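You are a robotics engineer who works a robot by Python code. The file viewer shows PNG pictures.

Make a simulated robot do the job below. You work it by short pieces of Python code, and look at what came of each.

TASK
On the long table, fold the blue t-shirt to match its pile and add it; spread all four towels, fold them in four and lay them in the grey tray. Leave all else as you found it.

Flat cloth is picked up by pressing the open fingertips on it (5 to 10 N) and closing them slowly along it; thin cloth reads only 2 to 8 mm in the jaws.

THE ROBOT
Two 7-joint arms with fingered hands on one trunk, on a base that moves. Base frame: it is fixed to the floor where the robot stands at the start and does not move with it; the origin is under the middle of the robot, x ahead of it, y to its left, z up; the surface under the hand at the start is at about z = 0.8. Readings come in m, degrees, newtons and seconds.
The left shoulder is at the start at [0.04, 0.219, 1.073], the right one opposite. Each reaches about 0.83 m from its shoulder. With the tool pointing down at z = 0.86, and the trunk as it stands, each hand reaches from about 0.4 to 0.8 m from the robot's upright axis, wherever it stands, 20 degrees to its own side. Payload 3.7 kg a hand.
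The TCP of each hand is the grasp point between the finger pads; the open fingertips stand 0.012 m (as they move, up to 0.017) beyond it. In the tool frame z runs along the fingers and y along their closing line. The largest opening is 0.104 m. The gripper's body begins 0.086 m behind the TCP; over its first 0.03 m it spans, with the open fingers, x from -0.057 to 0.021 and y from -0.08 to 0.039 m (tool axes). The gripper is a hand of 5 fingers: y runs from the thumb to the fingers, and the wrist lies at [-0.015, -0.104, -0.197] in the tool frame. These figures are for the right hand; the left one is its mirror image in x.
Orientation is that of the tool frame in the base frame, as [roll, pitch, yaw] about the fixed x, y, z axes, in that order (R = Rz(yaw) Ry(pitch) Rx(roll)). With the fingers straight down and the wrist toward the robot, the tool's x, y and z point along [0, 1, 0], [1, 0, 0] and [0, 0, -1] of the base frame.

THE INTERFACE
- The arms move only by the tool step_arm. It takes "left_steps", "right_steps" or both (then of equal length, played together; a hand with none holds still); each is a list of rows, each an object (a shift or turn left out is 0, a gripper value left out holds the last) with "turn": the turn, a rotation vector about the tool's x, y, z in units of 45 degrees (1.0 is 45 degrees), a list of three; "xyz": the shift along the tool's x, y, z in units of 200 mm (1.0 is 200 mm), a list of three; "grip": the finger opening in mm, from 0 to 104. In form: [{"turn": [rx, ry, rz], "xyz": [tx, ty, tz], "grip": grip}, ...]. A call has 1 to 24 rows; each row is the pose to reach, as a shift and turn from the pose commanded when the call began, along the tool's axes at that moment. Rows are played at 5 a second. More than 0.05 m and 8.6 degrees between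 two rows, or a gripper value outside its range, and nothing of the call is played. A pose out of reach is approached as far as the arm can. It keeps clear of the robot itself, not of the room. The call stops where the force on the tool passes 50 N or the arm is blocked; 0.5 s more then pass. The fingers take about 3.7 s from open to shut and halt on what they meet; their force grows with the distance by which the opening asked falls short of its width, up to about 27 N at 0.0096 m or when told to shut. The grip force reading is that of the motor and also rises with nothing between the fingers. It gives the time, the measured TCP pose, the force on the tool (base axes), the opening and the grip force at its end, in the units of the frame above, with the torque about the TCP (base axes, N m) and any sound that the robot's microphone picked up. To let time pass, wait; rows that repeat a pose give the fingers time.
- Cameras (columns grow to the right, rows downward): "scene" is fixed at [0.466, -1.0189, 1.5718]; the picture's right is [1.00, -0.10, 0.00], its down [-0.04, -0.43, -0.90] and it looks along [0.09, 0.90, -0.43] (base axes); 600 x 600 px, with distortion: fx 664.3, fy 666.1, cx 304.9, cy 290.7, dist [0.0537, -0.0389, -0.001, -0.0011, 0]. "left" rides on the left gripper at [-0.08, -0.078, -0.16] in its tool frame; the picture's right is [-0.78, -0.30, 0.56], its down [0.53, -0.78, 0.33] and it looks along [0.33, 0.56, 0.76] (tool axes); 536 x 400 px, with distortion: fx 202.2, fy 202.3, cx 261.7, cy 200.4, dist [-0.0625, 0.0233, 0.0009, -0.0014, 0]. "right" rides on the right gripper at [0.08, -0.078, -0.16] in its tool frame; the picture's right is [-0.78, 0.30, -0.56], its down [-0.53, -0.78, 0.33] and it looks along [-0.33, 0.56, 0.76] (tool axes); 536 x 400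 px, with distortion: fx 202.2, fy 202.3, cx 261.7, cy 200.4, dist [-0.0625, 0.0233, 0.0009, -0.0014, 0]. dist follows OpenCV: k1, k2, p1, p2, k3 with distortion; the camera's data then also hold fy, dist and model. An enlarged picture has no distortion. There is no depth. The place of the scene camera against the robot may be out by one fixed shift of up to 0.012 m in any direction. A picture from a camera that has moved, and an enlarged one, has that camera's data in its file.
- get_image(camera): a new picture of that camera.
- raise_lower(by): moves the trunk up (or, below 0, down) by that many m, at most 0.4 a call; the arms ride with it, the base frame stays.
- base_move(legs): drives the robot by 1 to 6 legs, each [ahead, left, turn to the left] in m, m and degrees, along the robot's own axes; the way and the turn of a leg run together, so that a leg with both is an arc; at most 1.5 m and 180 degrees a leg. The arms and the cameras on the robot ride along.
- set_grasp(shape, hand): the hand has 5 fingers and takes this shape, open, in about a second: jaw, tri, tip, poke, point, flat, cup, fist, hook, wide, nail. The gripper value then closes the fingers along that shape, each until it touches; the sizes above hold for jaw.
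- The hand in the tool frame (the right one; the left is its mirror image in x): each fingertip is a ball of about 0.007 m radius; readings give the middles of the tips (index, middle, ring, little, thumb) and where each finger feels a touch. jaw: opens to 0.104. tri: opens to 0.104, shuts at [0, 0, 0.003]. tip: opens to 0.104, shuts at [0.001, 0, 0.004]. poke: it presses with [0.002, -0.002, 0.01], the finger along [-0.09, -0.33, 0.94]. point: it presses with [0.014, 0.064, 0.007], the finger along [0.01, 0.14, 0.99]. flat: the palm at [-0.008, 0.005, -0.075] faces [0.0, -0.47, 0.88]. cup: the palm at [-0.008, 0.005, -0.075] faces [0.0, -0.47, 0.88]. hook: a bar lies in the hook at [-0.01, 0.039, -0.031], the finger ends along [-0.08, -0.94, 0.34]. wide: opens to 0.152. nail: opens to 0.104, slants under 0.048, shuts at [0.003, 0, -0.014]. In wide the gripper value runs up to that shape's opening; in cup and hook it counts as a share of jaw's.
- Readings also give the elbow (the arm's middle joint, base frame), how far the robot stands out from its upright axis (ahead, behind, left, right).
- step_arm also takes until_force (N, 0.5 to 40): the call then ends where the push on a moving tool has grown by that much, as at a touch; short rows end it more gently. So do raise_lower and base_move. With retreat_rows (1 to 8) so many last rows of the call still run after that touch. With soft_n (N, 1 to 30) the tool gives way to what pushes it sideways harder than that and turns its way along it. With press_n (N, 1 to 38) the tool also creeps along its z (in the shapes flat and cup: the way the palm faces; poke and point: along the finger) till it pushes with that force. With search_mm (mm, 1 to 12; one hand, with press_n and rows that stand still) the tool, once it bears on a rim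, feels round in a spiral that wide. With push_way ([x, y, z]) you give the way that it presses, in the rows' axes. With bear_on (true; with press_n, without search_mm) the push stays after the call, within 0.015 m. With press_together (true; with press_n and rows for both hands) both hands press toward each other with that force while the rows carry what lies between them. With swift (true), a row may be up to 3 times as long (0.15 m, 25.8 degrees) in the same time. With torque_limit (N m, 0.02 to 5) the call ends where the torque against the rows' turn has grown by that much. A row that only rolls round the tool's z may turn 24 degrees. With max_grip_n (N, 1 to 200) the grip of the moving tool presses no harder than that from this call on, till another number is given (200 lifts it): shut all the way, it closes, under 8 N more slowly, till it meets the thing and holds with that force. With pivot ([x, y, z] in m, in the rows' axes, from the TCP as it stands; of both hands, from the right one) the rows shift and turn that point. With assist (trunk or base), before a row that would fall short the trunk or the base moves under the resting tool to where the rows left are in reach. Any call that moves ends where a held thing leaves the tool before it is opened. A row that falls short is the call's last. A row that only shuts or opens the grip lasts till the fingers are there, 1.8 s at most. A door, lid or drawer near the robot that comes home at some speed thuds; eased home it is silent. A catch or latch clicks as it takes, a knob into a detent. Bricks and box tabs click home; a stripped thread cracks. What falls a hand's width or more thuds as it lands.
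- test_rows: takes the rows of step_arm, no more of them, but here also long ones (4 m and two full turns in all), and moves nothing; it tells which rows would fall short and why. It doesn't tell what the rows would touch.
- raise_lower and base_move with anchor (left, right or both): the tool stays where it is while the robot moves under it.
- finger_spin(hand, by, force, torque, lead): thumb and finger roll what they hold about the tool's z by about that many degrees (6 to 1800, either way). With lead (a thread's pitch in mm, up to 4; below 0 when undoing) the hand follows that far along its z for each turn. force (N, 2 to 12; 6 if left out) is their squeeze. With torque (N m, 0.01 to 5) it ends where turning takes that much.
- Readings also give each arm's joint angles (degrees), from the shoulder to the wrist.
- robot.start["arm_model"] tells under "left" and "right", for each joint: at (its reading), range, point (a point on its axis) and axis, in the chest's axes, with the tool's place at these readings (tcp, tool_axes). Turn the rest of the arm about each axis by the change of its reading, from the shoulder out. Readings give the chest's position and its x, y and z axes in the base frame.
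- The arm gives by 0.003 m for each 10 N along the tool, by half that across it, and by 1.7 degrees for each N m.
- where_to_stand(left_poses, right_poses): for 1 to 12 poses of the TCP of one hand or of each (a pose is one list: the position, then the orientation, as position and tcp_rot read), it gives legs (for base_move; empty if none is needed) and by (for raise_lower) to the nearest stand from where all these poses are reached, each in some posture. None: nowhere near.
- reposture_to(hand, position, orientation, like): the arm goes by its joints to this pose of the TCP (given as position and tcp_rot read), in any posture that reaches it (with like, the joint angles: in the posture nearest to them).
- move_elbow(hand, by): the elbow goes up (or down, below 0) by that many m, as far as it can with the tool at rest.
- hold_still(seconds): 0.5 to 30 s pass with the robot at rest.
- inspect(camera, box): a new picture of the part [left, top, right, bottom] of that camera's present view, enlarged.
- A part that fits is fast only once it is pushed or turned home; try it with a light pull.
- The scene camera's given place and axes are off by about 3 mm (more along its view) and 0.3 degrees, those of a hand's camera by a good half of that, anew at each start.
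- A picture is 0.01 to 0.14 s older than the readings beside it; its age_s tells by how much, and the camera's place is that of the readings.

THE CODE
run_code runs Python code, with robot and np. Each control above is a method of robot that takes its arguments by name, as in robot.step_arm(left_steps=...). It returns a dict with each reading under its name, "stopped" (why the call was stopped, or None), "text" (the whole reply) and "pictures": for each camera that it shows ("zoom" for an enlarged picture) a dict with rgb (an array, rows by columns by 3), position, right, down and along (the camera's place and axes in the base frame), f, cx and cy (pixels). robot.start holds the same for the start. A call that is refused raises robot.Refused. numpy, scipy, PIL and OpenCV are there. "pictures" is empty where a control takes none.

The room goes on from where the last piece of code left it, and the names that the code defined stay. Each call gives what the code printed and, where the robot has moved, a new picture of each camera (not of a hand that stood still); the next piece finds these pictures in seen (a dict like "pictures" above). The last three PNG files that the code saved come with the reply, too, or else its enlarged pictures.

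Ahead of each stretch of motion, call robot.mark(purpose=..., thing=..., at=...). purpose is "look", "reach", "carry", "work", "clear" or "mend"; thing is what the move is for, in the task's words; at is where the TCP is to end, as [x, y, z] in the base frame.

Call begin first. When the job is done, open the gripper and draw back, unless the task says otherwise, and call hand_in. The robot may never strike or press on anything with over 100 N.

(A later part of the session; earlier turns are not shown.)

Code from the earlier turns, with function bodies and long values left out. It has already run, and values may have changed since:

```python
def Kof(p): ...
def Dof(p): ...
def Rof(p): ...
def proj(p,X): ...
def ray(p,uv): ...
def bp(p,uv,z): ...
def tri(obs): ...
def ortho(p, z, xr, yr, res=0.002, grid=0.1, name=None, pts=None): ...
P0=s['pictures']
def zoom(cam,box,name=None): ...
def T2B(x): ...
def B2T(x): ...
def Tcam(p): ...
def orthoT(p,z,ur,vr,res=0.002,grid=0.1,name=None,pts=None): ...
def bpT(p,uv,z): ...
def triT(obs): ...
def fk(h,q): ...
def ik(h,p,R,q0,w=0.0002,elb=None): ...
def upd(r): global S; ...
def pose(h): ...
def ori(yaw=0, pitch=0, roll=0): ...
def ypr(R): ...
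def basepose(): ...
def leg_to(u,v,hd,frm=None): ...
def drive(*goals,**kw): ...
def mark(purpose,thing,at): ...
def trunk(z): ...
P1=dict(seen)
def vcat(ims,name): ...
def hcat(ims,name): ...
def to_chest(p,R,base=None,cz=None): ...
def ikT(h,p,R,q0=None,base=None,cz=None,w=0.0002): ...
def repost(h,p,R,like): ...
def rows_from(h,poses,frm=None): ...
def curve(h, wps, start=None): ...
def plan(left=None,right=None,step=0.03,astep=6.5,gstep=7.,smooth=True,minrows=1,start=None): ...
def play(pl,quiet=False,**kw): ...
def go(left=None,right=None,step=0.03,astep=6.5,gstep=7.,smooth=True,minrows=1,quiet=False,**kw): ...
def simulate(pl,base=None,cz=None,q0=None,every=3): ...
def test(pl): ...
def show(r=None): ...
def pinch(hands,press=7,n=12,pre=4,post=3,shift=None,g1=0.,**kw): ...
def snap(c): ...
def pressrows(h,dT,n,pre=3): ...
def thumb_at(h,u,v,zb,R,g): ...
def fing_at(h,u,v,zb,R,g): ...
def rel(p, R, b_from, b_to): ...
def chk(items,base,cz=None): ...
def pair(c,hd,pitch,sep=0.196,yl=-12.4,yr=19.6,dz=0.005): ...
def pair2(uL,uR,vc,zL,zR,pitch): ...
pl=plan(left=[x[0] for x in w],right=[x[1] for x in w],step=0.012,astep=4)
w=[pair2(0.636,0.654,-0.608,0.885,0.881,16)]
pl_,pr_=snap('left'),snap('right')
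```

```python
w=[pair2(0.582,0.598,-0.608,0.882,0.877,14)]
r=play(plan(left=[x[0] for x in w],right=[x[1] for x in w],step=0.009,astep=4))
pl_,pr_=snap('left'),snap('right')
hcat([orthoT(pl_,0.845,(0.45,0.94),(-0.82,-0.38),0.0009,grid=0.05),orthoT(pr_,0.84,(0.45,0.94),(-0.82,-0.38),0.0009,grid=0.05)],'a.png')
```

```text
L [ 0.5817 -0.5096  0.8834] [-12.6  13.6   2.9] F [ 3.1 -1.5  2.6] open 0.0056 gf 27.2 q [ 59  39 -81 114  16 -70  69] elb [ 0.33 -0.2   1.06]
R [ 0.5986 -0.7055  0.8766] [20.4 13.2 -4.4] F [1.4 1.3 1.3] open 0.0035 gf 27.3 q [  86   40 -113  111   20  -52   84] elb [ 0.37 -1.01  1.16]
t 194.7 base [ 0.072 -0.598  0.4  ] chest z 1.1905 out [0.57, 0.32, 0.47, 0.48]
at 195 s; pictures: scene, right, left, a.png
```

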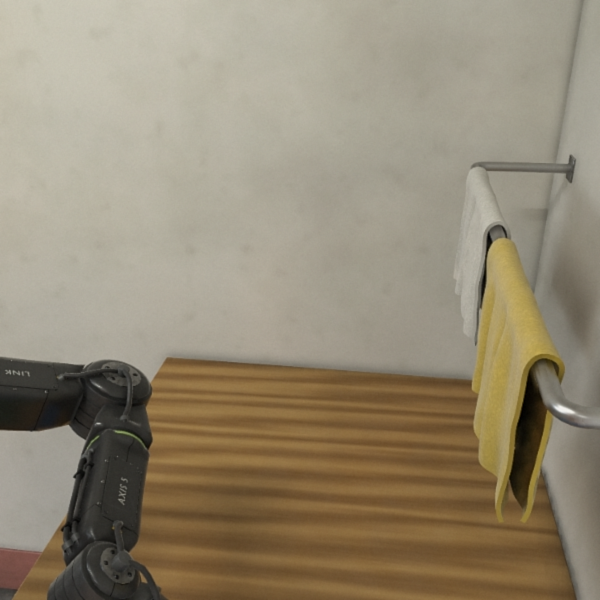

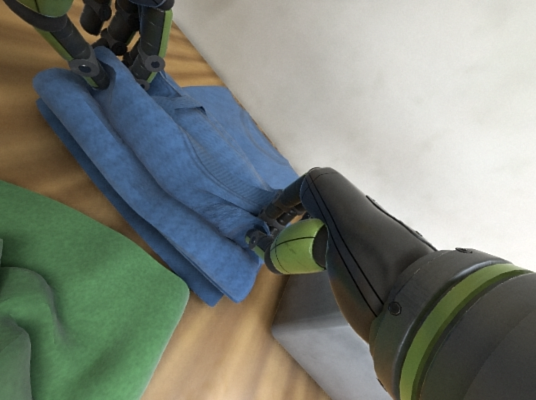

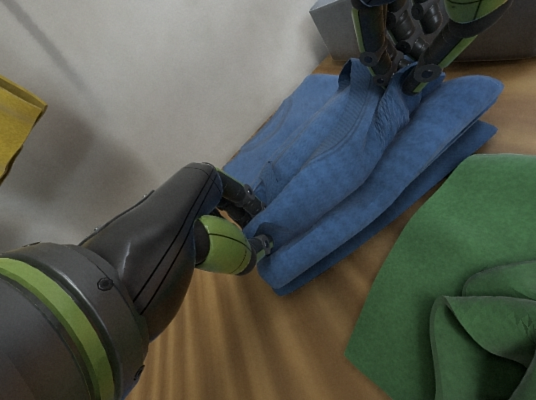

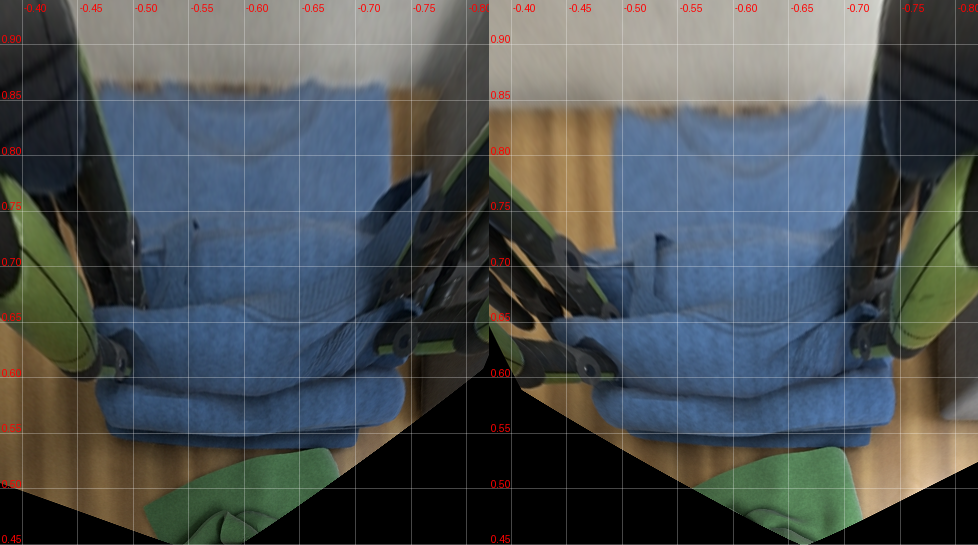

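```python
w=[pair2(0.59,0.606,-0.608,0.897,0.892,16),pair2(0.68,0.697,-0.608,0.895,0.89,18)]
r=play(plan(left=[x[0] for x in w],right=[x[1] for x in w],step=0.011,astep=4))
pl_,pr_=snap('left'),snap('right')
hcat([orthoT(pl_,0.845,(0.45,0.94),(-0.82,-0.38),0.0009,grid=0.05),orthoT(pr_,0.84,(0.45,0.94),(-0.82,-0.38),0.0009,grid=0.05)],'a.png')
```

```text
L [ 0.6797 -0.5099  0.8934] [-13.1  17.2   4.3] F [ 0.3 -0.   0.6] open 0.0049 gf 27.0 q [ 64  32 -80  94  19 -58  62] elb [ 0.36 -0.23  1.07]
R [ 0.6962 -0.7065  0.8897] [20.4 16.9 -6.4] F [-0.4  0.4  0.5] open 0.0035 gf 27.3 q [  87   33 -113   90   24  -40   79] elb [ 0.39 -0.97  1.17]
t 198.2 base [ 0.072 -0.598  0.4  ] chest z 1.1944 out [0.67, 0.32, 0.44, 0.45]
at 198 s; pictures: scene, right, left, a.png
```

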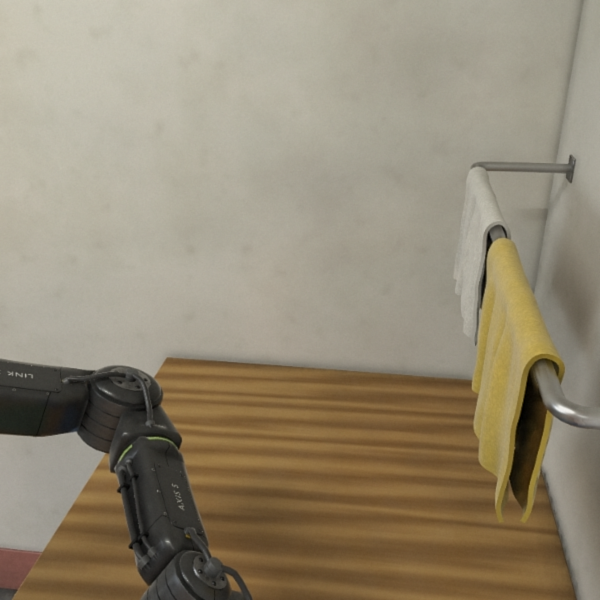

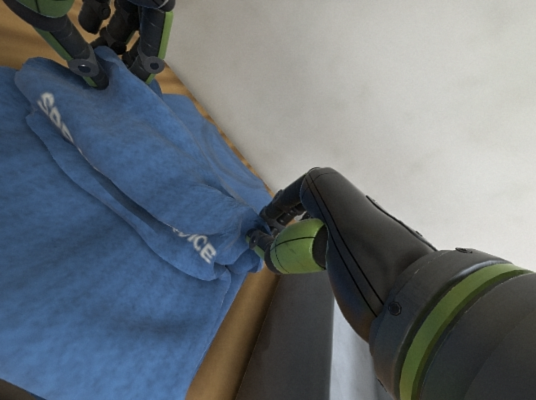

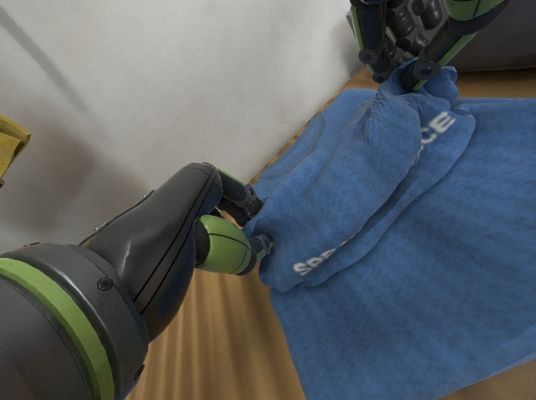

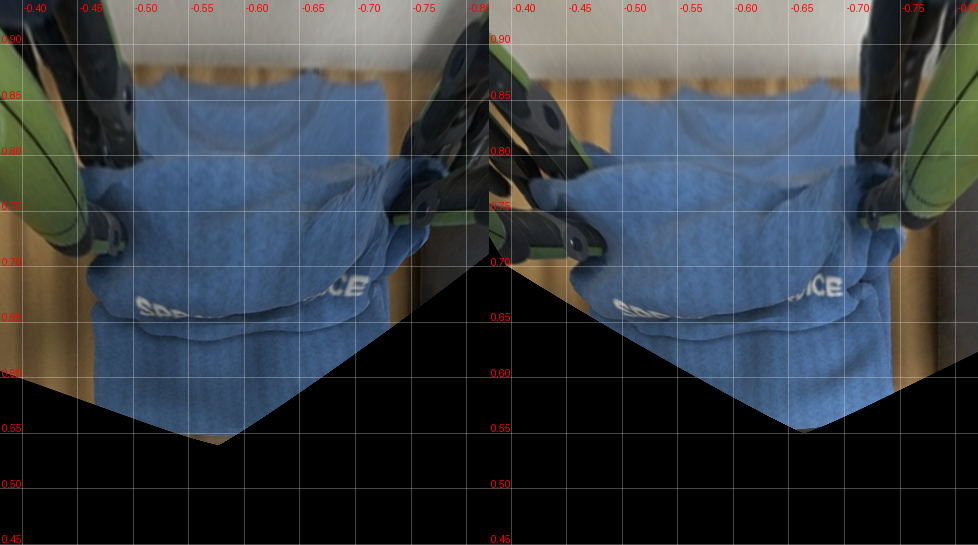

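```python
w=[pair2(0.735,0.752,-0.608,0.945,0.942,30),pair2(0.795,0.81,-0.608,0.988,0.985,42),pair2(0.845,0.86,-0.608,0.975,0.972,46),pair2(0.841,0.856,-0.608,0.94,0.937,46),pair2(0.805,0.821,-0.608,0.921,0.918,42),pair2(0.795,0.811,-0.608,0.912,0.909,34)]
r=play(plan(left=[x[0] for x in w],right=[x[1] for x in w],step=0.016,astep=4.5))
pl_,pr_=snap('left'),snap('right')
hcat([orthoT(pl_,0.845,(0.45,0.99),(-0.82,-0.38),0.0009,grid=0.05),orthoT(pr_,0.84,(0.45,0.99),(-0.82,-0.38),0.0009,grid=0.05)],'a.png')
```

```text
L [ 0.7945 -0.5103  0.9116] [-14.7  33.    8.2] F [ 0.8 -0.1  0.5] open 0.0046 gf 27.2 q [ 64  22 -77  70   0 -39  68] elb [ 0.38 -0.28  1.06]
R [ 0.8116 -0.7062  0.9095] [ 23.   31.7 -12.7] F [ 0.1 -0.4  0.2] open 0.0035 gf 26.8 q [  78   23 -103   64    2  -29   85] elb [ 0.41 -0.93  1.13]
t 203.5 base [ 0.072 -0.598  0.4  ] chest z 1.1911 out [0.77, 0.32, 0.4, 0.4]
at 204 s; pictures: scene, right, left, a.png
```

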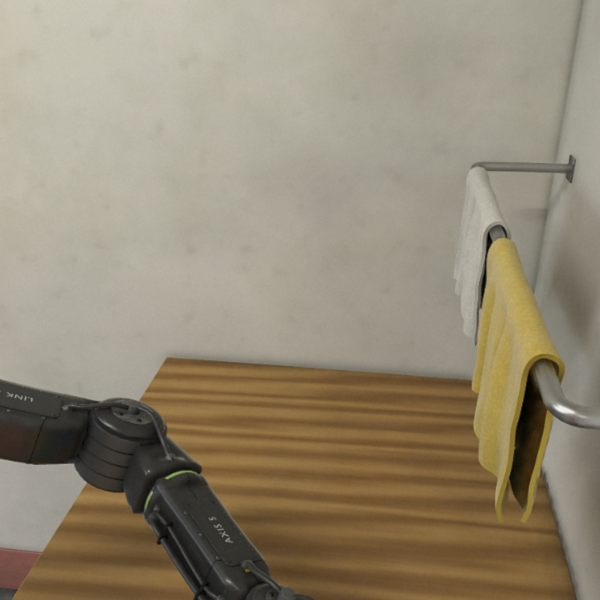

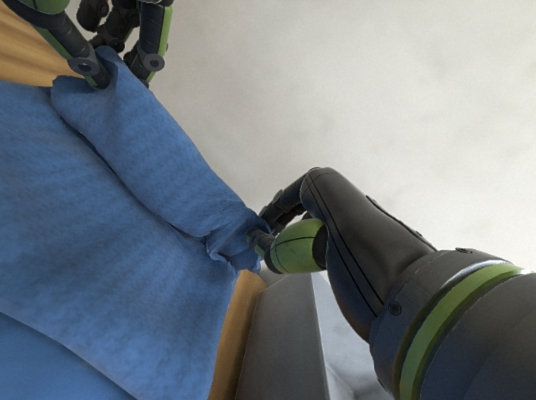

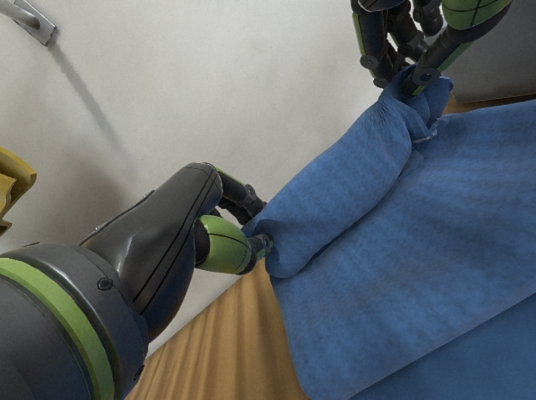

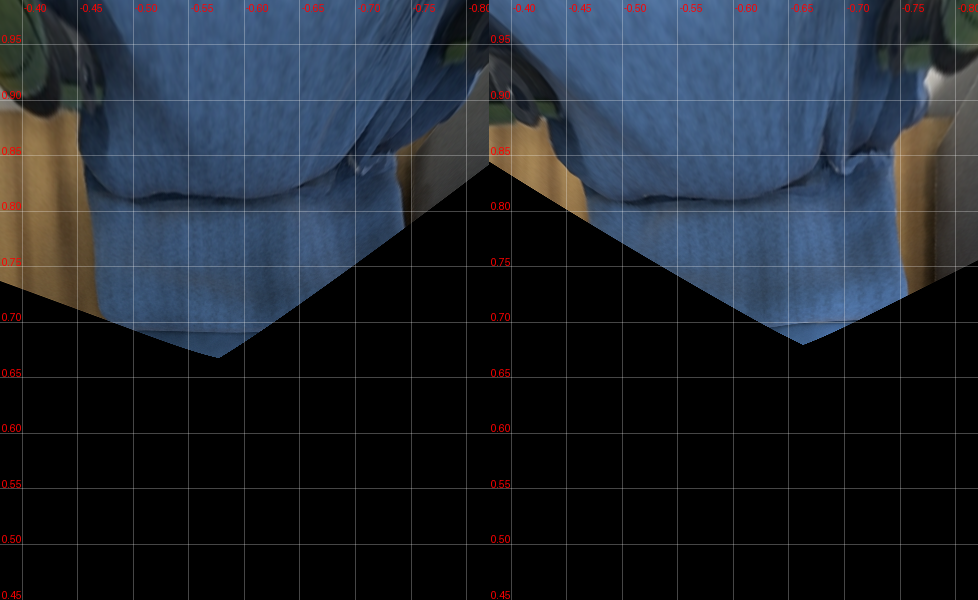

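```python
L0_,R0_=pose('left'),pose('right')
r=go(left=[(L0_[0]+[0.004,0,0.008],None,45),([0.785,-0.51,0.965],ori(-12,20),45),([0.70,-0.505,0.94],ori(-10,0),48)],right=[(R0_[0]+[0.004,0,0.008],None,45),([0.80,-0.706,0.962],ori(18,20),45),([0.705,-0.705,0.935],ori(12,0),48)],step=0.02,gstep=6)
pl_,pr_=snap('left'),snap('right')
hcat([orthoT(pl_,0.845,(0.45,0.99),(-0.82,-0.38),0.0009,grid=0.05),orthoT(pr_,0.84,(0.45,0.99),(-0.82,-0.38),0.0009,grid=0.05)],'a.png')
```

```text
L [ 0.7002 -0.5038  0.9396] [-10.2   0.1  -0.3] F [ 0.7  0.2 -0.5] open 0.0455 gf 0.1 q [ 79  27 -82  79  54 -64  47] elb [ 0.4  -0.25  1.14]
R [ 0.7053 -0.7052  0.9344] [12.5  0.1 -0.1] F [ 0.1  0.  -0.1] open 0.0462 gf 0.1 q [ 103   24 -123   78   75  -39   56] elb [ 0.41 -0.93  1.25]
t 208.2 base [ 0.072 -0.598  0.4  ] chest z 1.1904 out [0.7, 0.32, 0.42, 0.41]
at 208 s; pictures: scene, right, left, a.png
```

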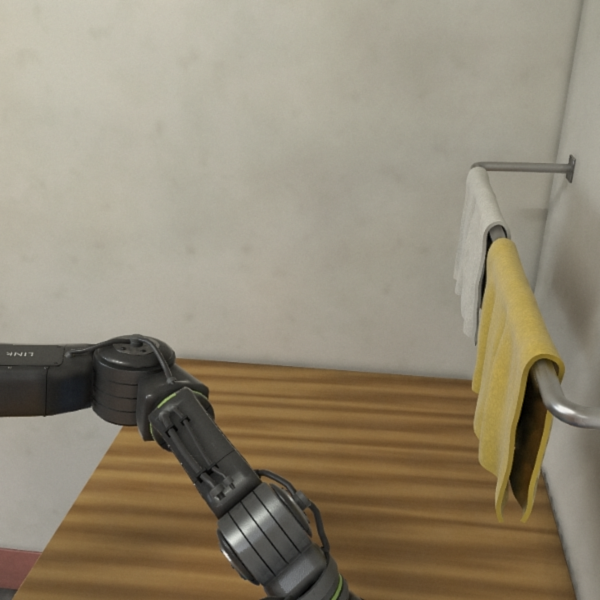

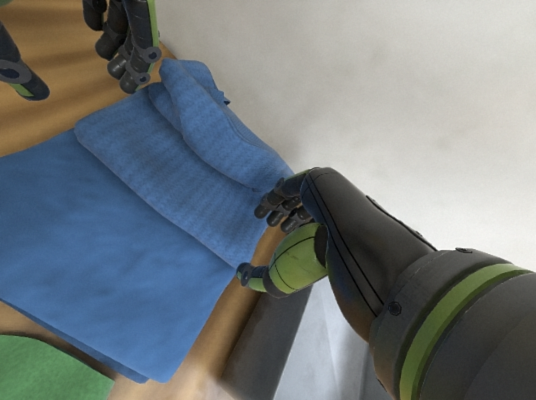

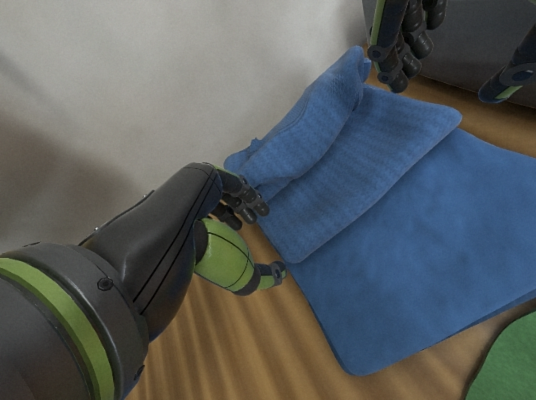

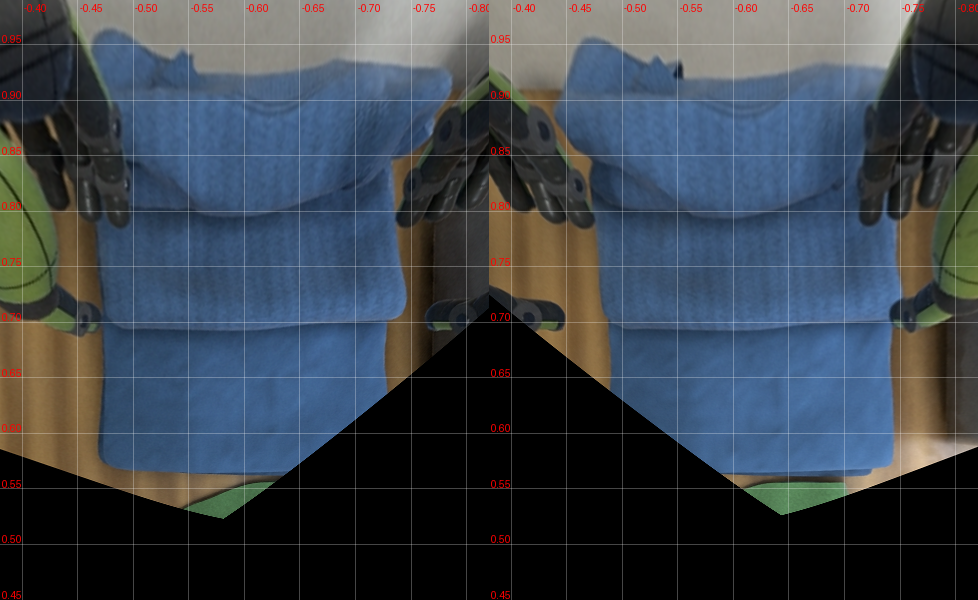

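```python
mark('mend','blue t-shirt',[0.575,-0.607,0.855])
r=go(left=[([0.712,-0.507,0.885],ori(-10,8),48),([0.713,-0.507,0.856],)],right=[([0.718,-0.708,0.88],ori(12,8),48),([0.719,-0.708,0.851],)],step=0.014)
r=pinch(['left','right'],press=5,n=10,pre=5,post=3,shift={'left':-0.008,'right':-0.008})
zoom('left',[190,150,370,330],'z2.png');zoom('right',[160,150,340,330],'z3.png');
```

```text
L [ 0.7129 -0.5077  0.8563] [-10.1   8.    0.2] F [0.4 0.3 1. ] open 0.0458 gf 0.1 q [ 69  26 -85  76  36 -51  57] elb [ 0.39 -0.26  1.09]
R [ 0.719  -0.7084  0.8515] [11.9  8.1 -0.1] F [ 0.4 -0.1  0.5] open 0.0462 gf 0.1 q [  90   24 -123   75   45  -32   78] elb [ 0.41 -0.93  1.18]
t 210.1 base [ 0.072 -0.598  0.4  ] chest z 1.1913 out [0.71, 0.32, 0.41, 0.41]
  | left_mean force: [3.9, -2.13, 6.74]
  | right_mean force: [4.34, -0.33, 6.2]
L [ 0.7087 -0.5069  0.8537] [-10.1   8.6   0.1] F [ 4.1 -1.1  6.5] open 0.0147 gf 26.7 q [ 68  27 -85  78  34 -51  58] elb [ 0.38 -0.26  1.08]
R [ 0.7146 -0.7083  0.8494] [12.   8.7 -0.1] F [4.  0.9 5.9] open 0.0129 gf 26.9 q [  90   24 -122   77   42  -33   80] elb [ 0.41 -0.93  1.18]
t 215.4 base [ 0.072 -0.598  0.4  ] chest z 1.1913 out [0.69, 0.32, 0.41, 0.41]
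at 216 s; pictures: scene, right, left, z2.png, z3.png
```

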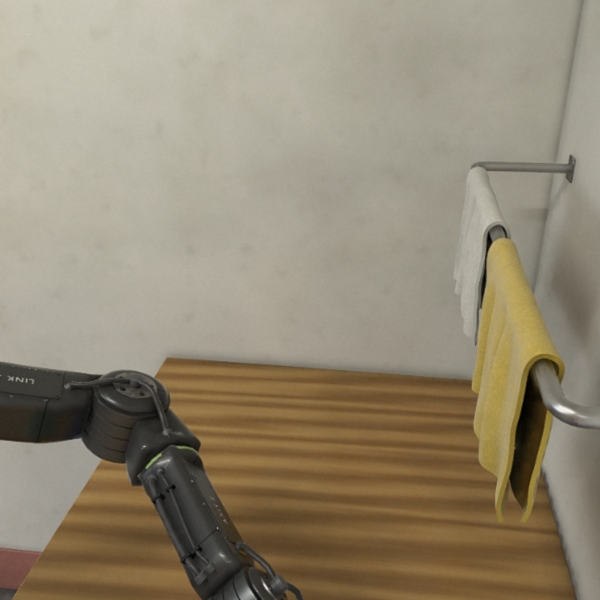

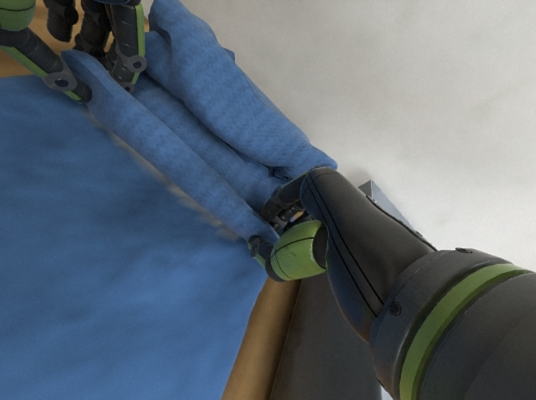

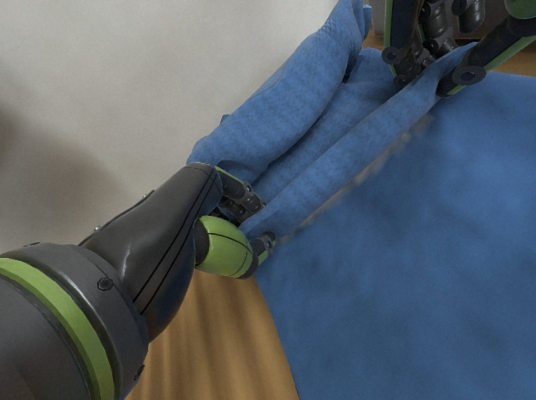

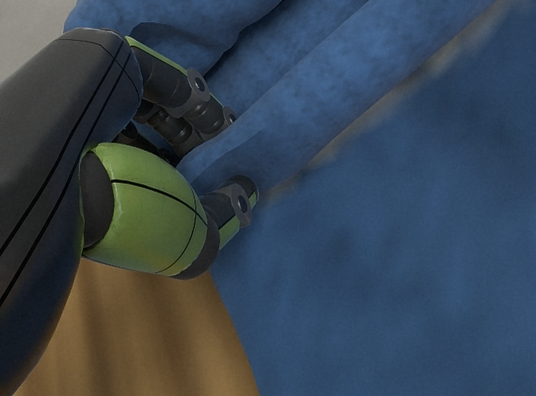

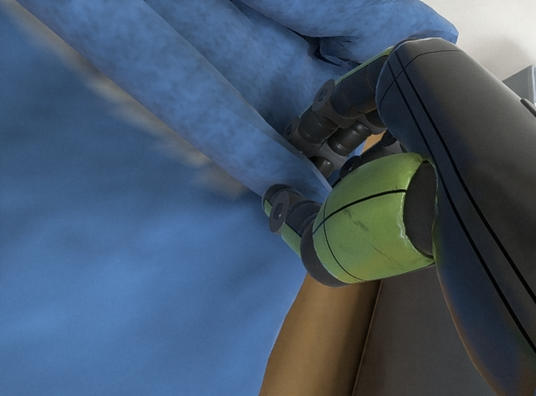

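```python
r=go(left=[([0.70,-0.507,0.878],ori(-10,12)),([0.64,-0.507,0.892],ori(-10,18)),([0.592,-0.507,0.882],ori(-10,20))],right=[([0.706,-0.708,0.873],ori(12,12)),([0.644,-0.708,0.887],ori(12,18)),([0.595,-0.708,0.877],ori(12,20))],step=0.011)
pl_,pr_=snap('left'),snap('right')
hcat([orthoT(pl_,0.85,(0.45,0.99),(-0.82,-0.38),0.0009,grid=0.05),orthoT(pr_,0.845,(0.45,0.99),(-0.82,-0.38),0.0009,grid=0.05)],'a.png')
```

```text
L [ 0.5896 -0.5069  0.8783] [-9.7 19.4  0.1] F [ 0.7  0.1 -0.1] open 0.0123 gf 26.8 q [ 58  40 -84 114   7 -66  78] elb [ 0.33 -0.19  1.06]
R [ 0.5926 -0.7091  0.8736] [11.8 19.3  0.1] F [ 0.4 -0.1 -0.4] open 0.0091 gf 26.7 q [  84   41 -116  114    7  -58  101] elb [ 0.36 -1.01  1.16]
t 220.5 base [ 0.072 -0.598  0.4  ] chest z 1.1905 out [0.56, 0.32, 0.47, 0.48]
at 221 s; pictures: scene, right, left, a.png
```

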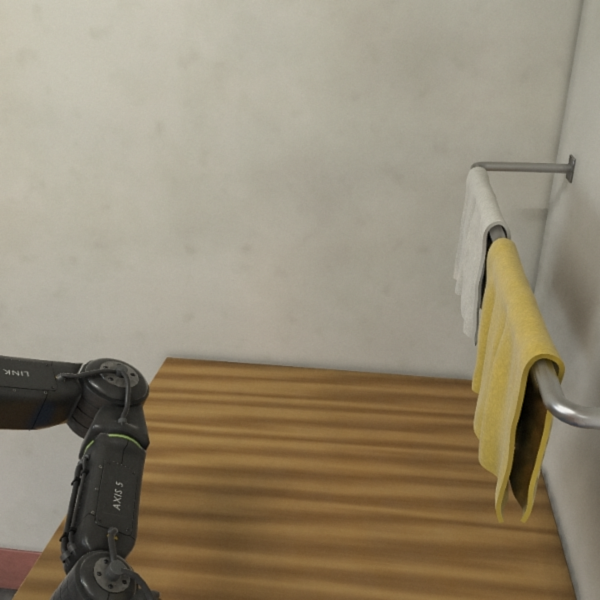

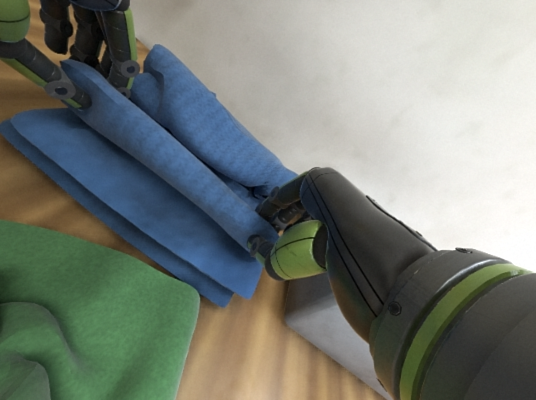

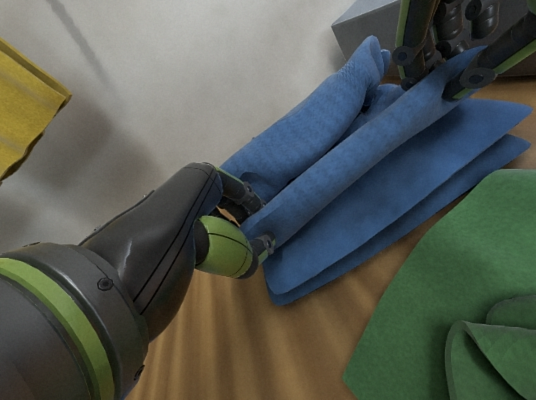

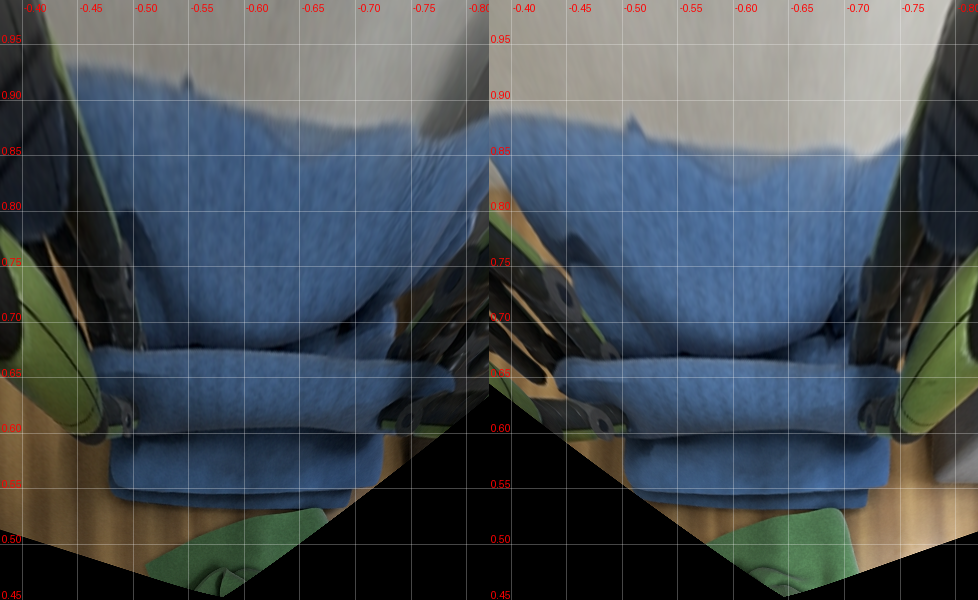

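```python
def on_u(p,uv,u):
    d=B2T(ray(p,uv));o=B2T(p['position']);return o+d*((u-o[0])/d[:,0])[:,None]
print(on_u(P1['left'],[(283,31)],0.968),on_u(P1['right'],[(275,33)],0.968),on_u(P0['right'],[(376,132)],0.968))
print(on_u(P1['left'],[(297,46),(287,59)],0.83),on_u(P1['right'],[(261,47),(249,33)],0.83))
def pr2(uL,uR,vc,zL,zR,pitch,sep=0.2015,yl=-10,yr=12):
    (pl1,Rl),(pr1,Rr)=pair([0,vc,0],0,pitch,sep,yl,yr)
    return ([uL,pl1[1],zL],Rl),([uR,pr1[1],zR],Rr)
w=[pr2(0.63,0.633,-0.608,0.96,0.955,28),pr2(0.68,0.683,-0.608,1.08,1.08,40),pr2(0.70,0.703,-0.61,1.19,1.20,50)]
pl=plan(left=[x[0] for x in w],right=[x[1] for x in w],step=0.02,astep=4.5)
simulate(pl,every=6)
r=play(pl)
zoom('scene',[200,380,480,600],'z1.png');
```

```text
[[ 0.968  -0.4602  1.2896]] [[ 0.968  -0.4757  1.2788]] [[ 0.968  -0.4678  1.2803]]
[[ 0.83   -0.4531  1.2809]
 [ 0.83   -0.4038  1.2709]] [[ 0.83   -0.4693  1.2669]
 [ 0.83   -0.4157  1.2726]]
l 0 [ 0.596 -0.507  0.89 ] [ 59  39 -83 114   7 -67  77] elb [ 0.33 -0.19  1.06] 
l 6 [ 0.643 -0.507  0.988] [ 68  37 -80 113   8 -71  72] elb [ 0.36 -0.2   1.09] 
l 12 [ 0.689 -0.508  1.12 ] [ 78  36 -75 110   9 -69  67] elb [ 0.37 -0.21  1.14] 
l 17 [ 0.7   -0.509  1.19 ] [ 84  34 -73 108   9 -69  65] elb [ 0.38 -0.21  1.17] 
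r 0 [ 0.599 -0.709  0.885] [  85   41 -116  114    8  -58  100] elb [ 0.36 -1.01  1.16] 
r 6 [ 0.646 -0.709  0.984] [  94   41 -113  115   10  -62   95] elb [ 0.37 -1.01  1.2 ] 
r 12 [ 0.692 -0.709  1.123] [ 105   41 -108  111   13  -60   89] elb [ 0.36 -1.01  1.25] 
r 17 [ 0.703 -0.711  1.2  ] [ 111   41 -105  110   15  -59   86] elb [ 0.35 -1.01  1.28] 
L [ 0.7001 -0.5092  1.1903] [-15.7  49.3  11.9] F [ 0.4 -0.1 -0.1] open 0.0119 gf 26.9 q [ 84  36 -73 110   9 -68  66] elb [ 0.38 -0.21  1.17]
R [ 0.7031 -0.7114  1.2006] [ 17.9  48.6 -13.7] F [ 0.1 -0.7 -1. ] open 0.0084 gf 26.9 q [ 112   40 -105  110   15  -60   86] elb [ 0.35 -1.01  1.28]
t 225.1 base [ 0.072 -0.598  0.4  ] chest z 1.1915 out [0.66, 0.32, 0.46, 0.48]
at 225 s; pictures: scene, right, left, z1.png
```

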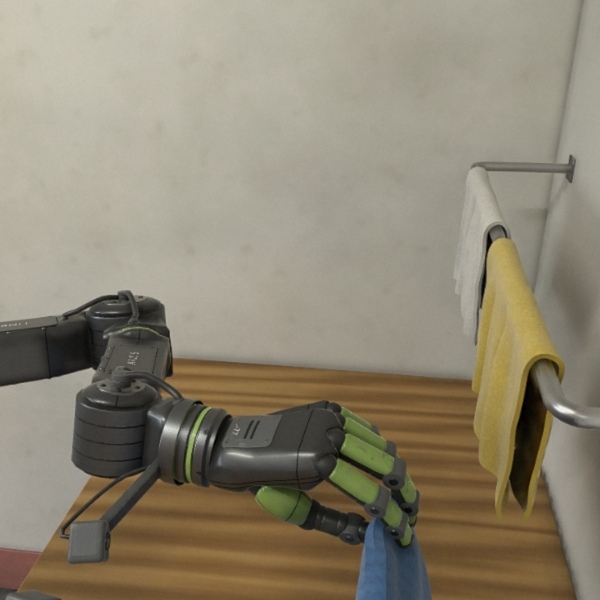

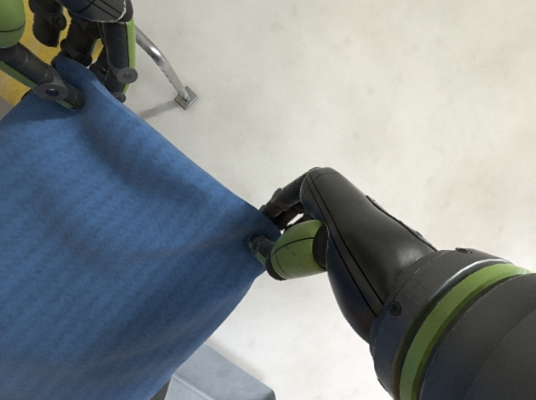

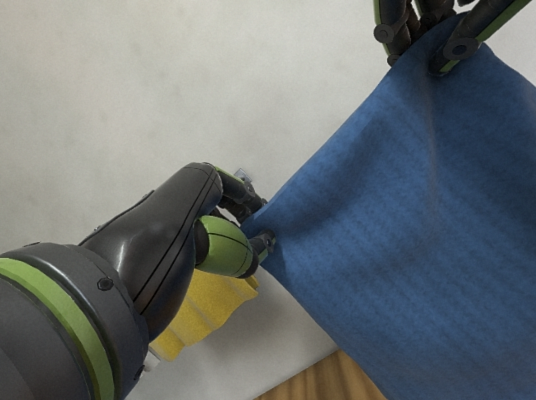

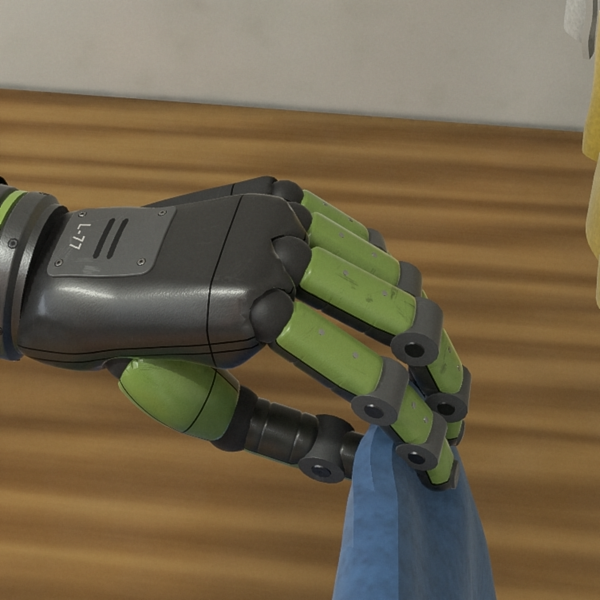

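```python
def on_v(p,uv,v):
    d=B2T(ray(p,uv));o=B2T(p['position']);return o+d*((v-o[1])/d[:,1])[:,None]
sc1=seen['scene']
for v in [-0.45,-0.465,-0.48]: print(v,on_v(sc1,[(325,401),(374,420),(230,414)],v).round(3).tolist())
print('rail',on_v(sc1,[(580,427),(580,405)],-0.455),on_v(sc1,[(580,427)],-0.465))
print(proj(sc1,T2B(pose('left')[0])))
```

```text
-0.45 [[0.649, -0.45, 1.273], [0.688, -0.45, 1.259], [0.573, -0.45, 1.253]]
-0.465 [[0.651, -0.465, 1.283], [0.688, -0.465, 1.27], [0.577, -0.465, 1.264]]
-0.48 [[0.653, -0.48, 1.294], [0.689, -0.48, 1.281], [0.581, -0.48, 1.275]]
rail [[ 0.8377 -0.455   1.2723]
 [ 0.8346 -0.455   1.2912]] [[ 0.8343 -0.465   1.2793]]
[[382.7458 546.35  ]]
at 225 s; pictures: none, as the robot has not moved
```

```python
mark('carry','blue t-shirt',[0.593,-0.608,0.866])
w=[pr2(0.775,0.778,-0.615,1.178,1.195,68),pr2(0.887,0.89,-0.613,1.176,1.192,68)]
pl=plan(left=[x[0] for x in w],right=[x[1] for x in w],step=0.014,astep=4)
simulate(pl,every=6)
r=play(pl)
zoom('scene',[380,350,600,600],'z1.png');
```

```text
l 0 [ 0.709 -0.51   1.188] [ 83  34 -74 107   5 -66  67] elb [ 0.38 -0.21  1.16] 
l 6 [ 0.793 -0.514  1.177] [ 77  27 -77  86 -26 -50  85] elb [ 0.4  -0.25  1.13] 
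l 12 [ 0.878 -0.513  1.176] [ 81  15 -79  56 -34 -35  97] elb [ 0.42 -0.31  1.15] 
l 13 [ 0.887 -0.512  1.176] [ 82  13 -78  52 -36 -33  99] elb [ 0.42 -0.32  1.15] 
r 0 [ 0.712 -0.712  1.2  ] [ 110   41 -106  108   11  -58   88] elb [ 0.36 -1.    1.27] 
r 6 [ 0.796 -0.716  1.194] [  99   33 -106   88  -20  -52  105] elb [ 0.39 -0.97  1.23] 
r 12 [ 0.881 -0.714  1.192] [  94   21 -103   59  -28  -37  114] elb [ 0.42 -0.91  1.21] 
r 13 [ 0.89  -0.714  1.192] [  94   20 -102   55  -29  -35  115] elb [ 0.42 -0.9   1.21] 
L [ 0.886  -0.5116  1.1753] [-24.4  65.8  22.7] F [ 0.7 -0.2 -0.2] open 0.0119 gf 26.9 q [ 78  15 -72  55 -36 -32  92] elb [ 0.42 -0.32  1.14]
R [ 0.8903 -0.7132  1.1901] [ 30.3  65.  -27.9] F [-0.3 -0.7 -0.7] open 0.008 gf 27.3 q [  94   20 -103   56  -28  -36  114] elb [ 0.42 -0.91  1.21]
t 229.6 base [ 0.072 -0.598  0.4  ] chest z 1.1903 out [0.84, 0.32, 0.36, 0.38]
at 230 s; pictures: scene, right, left, z1.png
```

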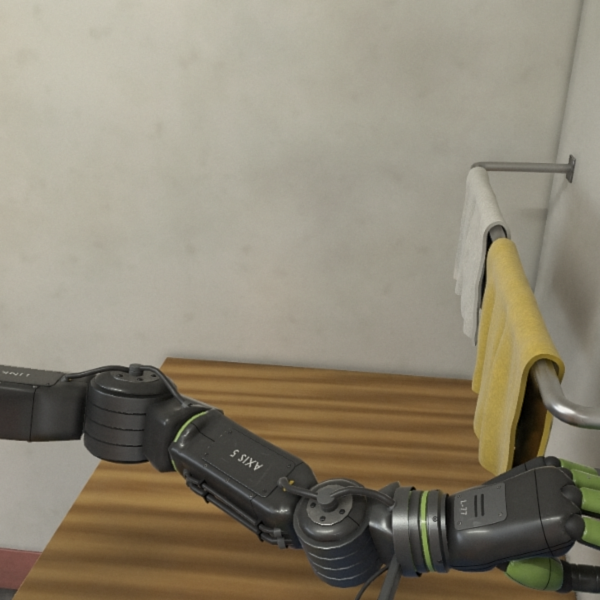

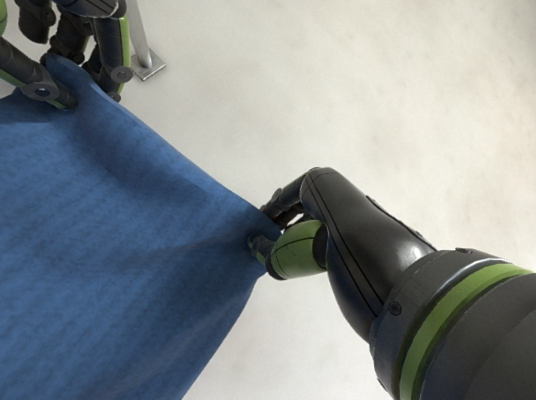

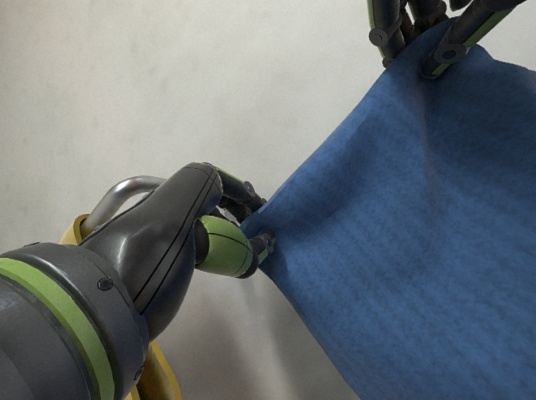

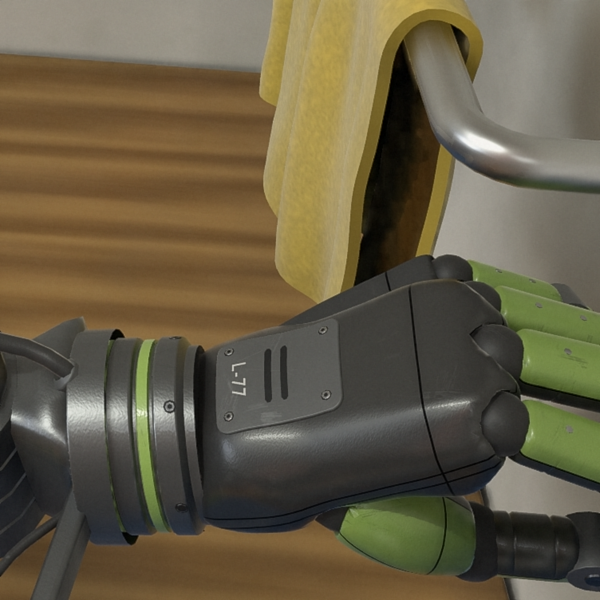

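```python
w=[pr2(0.868,0.872,-0.612,1.148,1.16,66),pr2(0.81,0.814,-0.611,1.095,1.105,58),pr2(0.735,0.738,-0.609,1.02,1.026,46),pr2(0.665,0.668,-0.608,0.945,0.947,32),pr2(0.612,0.614,-0.608,0.89,0.887,18)]
pl=plan(left=[x[0] for x in w],right=[x[1] for x in w],step=0.018,astep=4)
r=play(pl)
pl_,pr_=snap('left'),snap('right')
hcat([orthoT(pl_,0.855,(0.45,0.99),(-0.82,-0.38),0.0009,grid=0.05),orthoT(pr_,0.85,(0.45,0.99),(-0.82,-0.38),0.0009,grid=0.05)],'a.png')
```

```text
L [ 0.6107 -0.5054  0.8908] [-10.6  17.4   3. ] F [ 0.4 -0.   0.3] open 0.0101 gf 27.1 q [ 62  38 -83 111  13 -68  73] elb [ 0.34 -0.2   1.07]
R [ 0.6124 -0.7073  0.8879] [12.6 17.3 -3.7] F [ 0.4 -0.2  0. ] open 0.0056 gf 26.6 q [  88   38 -116  111   16  -59   95] elb [ 0.38 -1.    1.17]
t 235.2 base [ 0.072 -0.598  0.4  ] chest z 1.1903 out [0.59, 0.32, 0.46, 0.47]
at 235 s; pictures: scene, right, left, a.png
```

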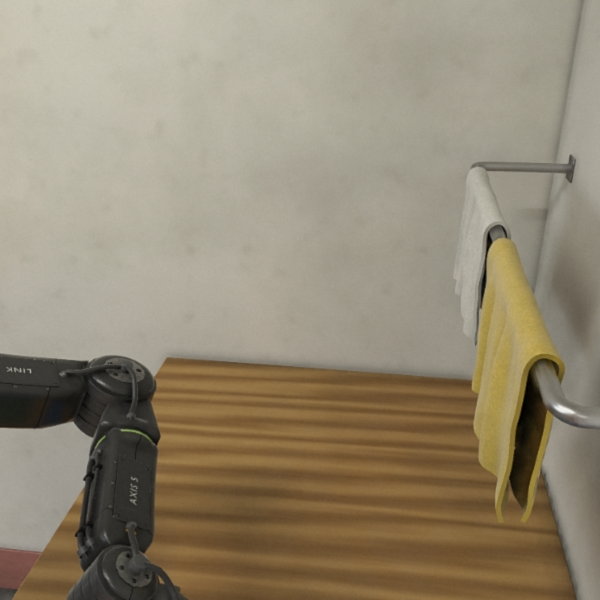

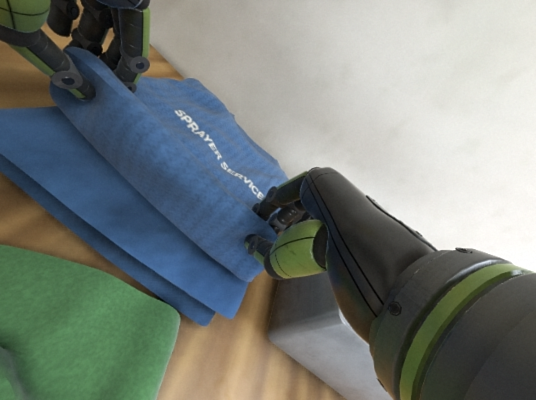

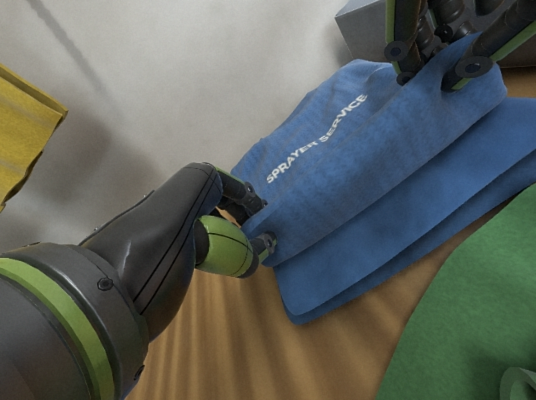

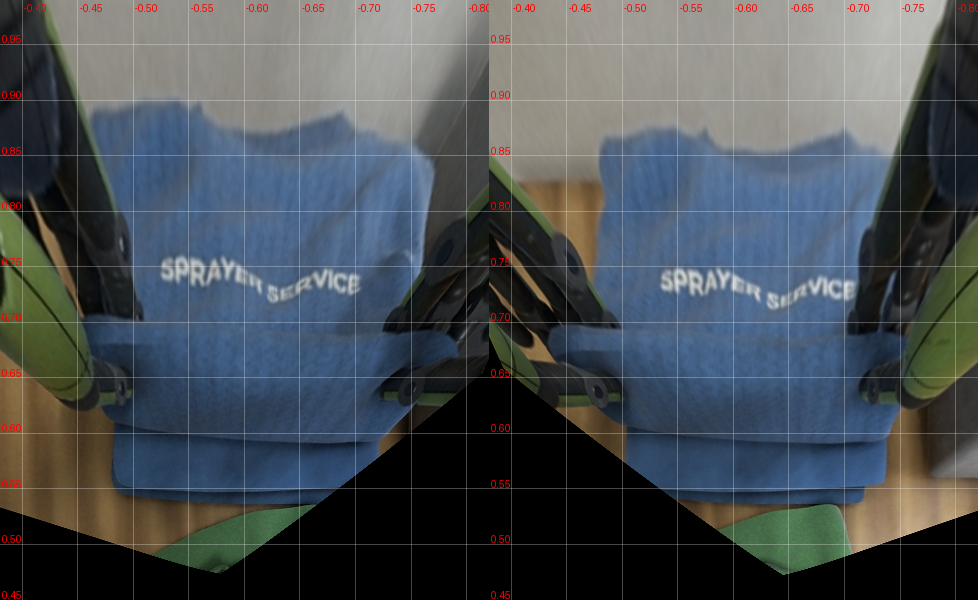

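```python
w=[pr2(0.592,0.594,-0.608,0.876,0.872,42)]
r=play(plan(left=[x[0] for x in w],right=[x[1] for x in w],step=0.01,astep=4.5),quiet=True)
mark('clear','blue t-shirt',[0.50,-0.608,0.98])
a,b=pr2(0.585,0.587,-0.608,0.879,0.875,42);c,d=pr2(0.535,0.537,-0.608,0.895,0.89,40);e,f=pr2(0.52,0.52,-0.608,0.98,0.975,5)
r=go(left=[a+(40,),c+(46,),e+(50,)],right=[b+(40,),d+(46,),f+(50,)],step=0.018,gstep=5.5)
pl_,pr_=snap('left'),snap('right')
hcat([orthoT(pl_,0.855,(0.45,0.99),(-0.82,-0.38),0.0009,grid=0.05),orthoT(pr_,0.85,(0.45,0.99),(-0.82,-0.38),0.0009,grid=0.05)],'a.png')
```

```text
L [ 0.5203 -0.5077  0.9802] [-10.1   4.8   0.9] F [ 0.4  0.2 -0.2] open 0.0497 gf 0.0 q [ 68  39 -71 128  39 -91  68] elb [ 0.35 -0.19  1.1 ]
R [ 0.5195 -0.7089  0.9752] [11.9  5.1 -1.1] F [ 0.5  0.1 -0.4] open 0.0497 gf 0.1 q [  98   45 -105  129   45  -71   83] elb [ 0.35 -1.03  1.22]
t 241.7 base [ 0.072 -0.598  0.4  ] chest z 1.1907 out [0.51, 0.32, 0.48, 0.5]
at 242 s; pictures: scene, right, left, a.png
```

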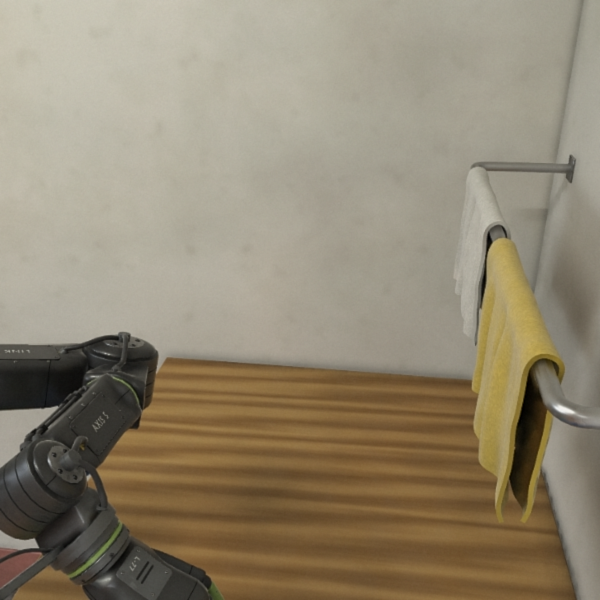

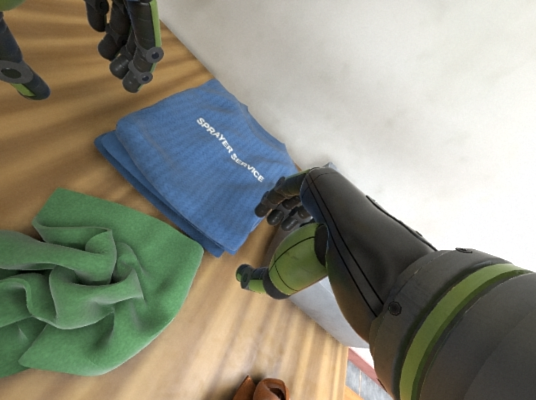

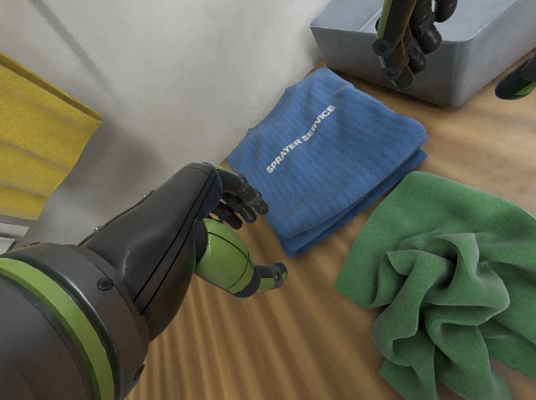

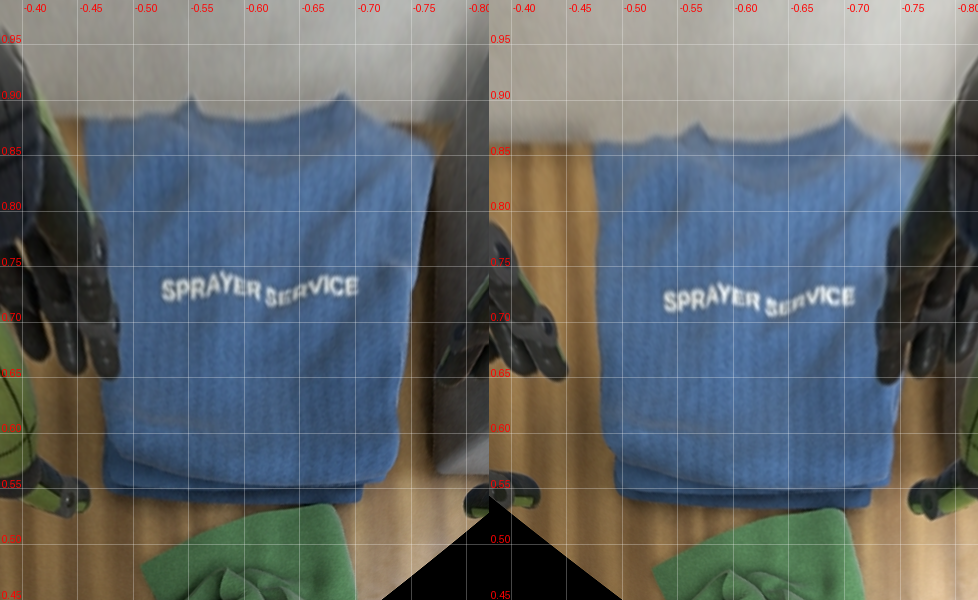

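```python
zl=zoom('left',[215,55,440,265],'z2.png');zr=zoom('right',[85,65,315,265],'z3.png')
print('far-left',triT([(pl_,(227,160)),(pr_,(214,79))]))
print('near-left',triT([(pl_,(282,238)),(pr_,(116,124))]))
print('near-right',triT([(pl_,(427,135)),(pr_,(236,252))]))
print('collar L',triT([(pl_,(248,129)),(pr_,(246,106))]))
print('collar R',triT([(pl_,(286,88)),(pr_,(284,145))]))
print('S',triT([(pl_,(269,170)),(pr_,(200,121))]))
print('pile low near-left',triT([(pl_,(291,257)),(pr_,(95,143))]))
print('far-right', bpT(pl_,[(326,68)],0.855),bpT(pl_,[(326,68)],0.87))
```

```text
far-left (array([ 0.9713, -0.4312,  0.7849]), [0.007, 0.007])
near-left (array([ 0.6117, -0.4654,  0.8125]), [0.0, 0.0])
near-right (array([ 0.5937, -0.7619,  0.7903]), [0.0008, 0.0008])
collar L (array([ 0.9756, -0.5483,  0.8009]), [0.0096, 0.0096])
collar R (array([ 0.9995, -0.7132,  0.7905]), [0.0092, 0.0092])
S (array([ 0.7831, -0.5215,  0.7979]), [0.0056, 0.0056])
pile low near-left (array([ 0.6084, -0.4326,  0.7263]), [0.0032, 0.0032])
far-right [[ 0.8395 -0.768   0.855 ]] [[ 0.8166 -0.7574  0.87  ]]
at 242 s; pictures: z2.png, z3.png
```

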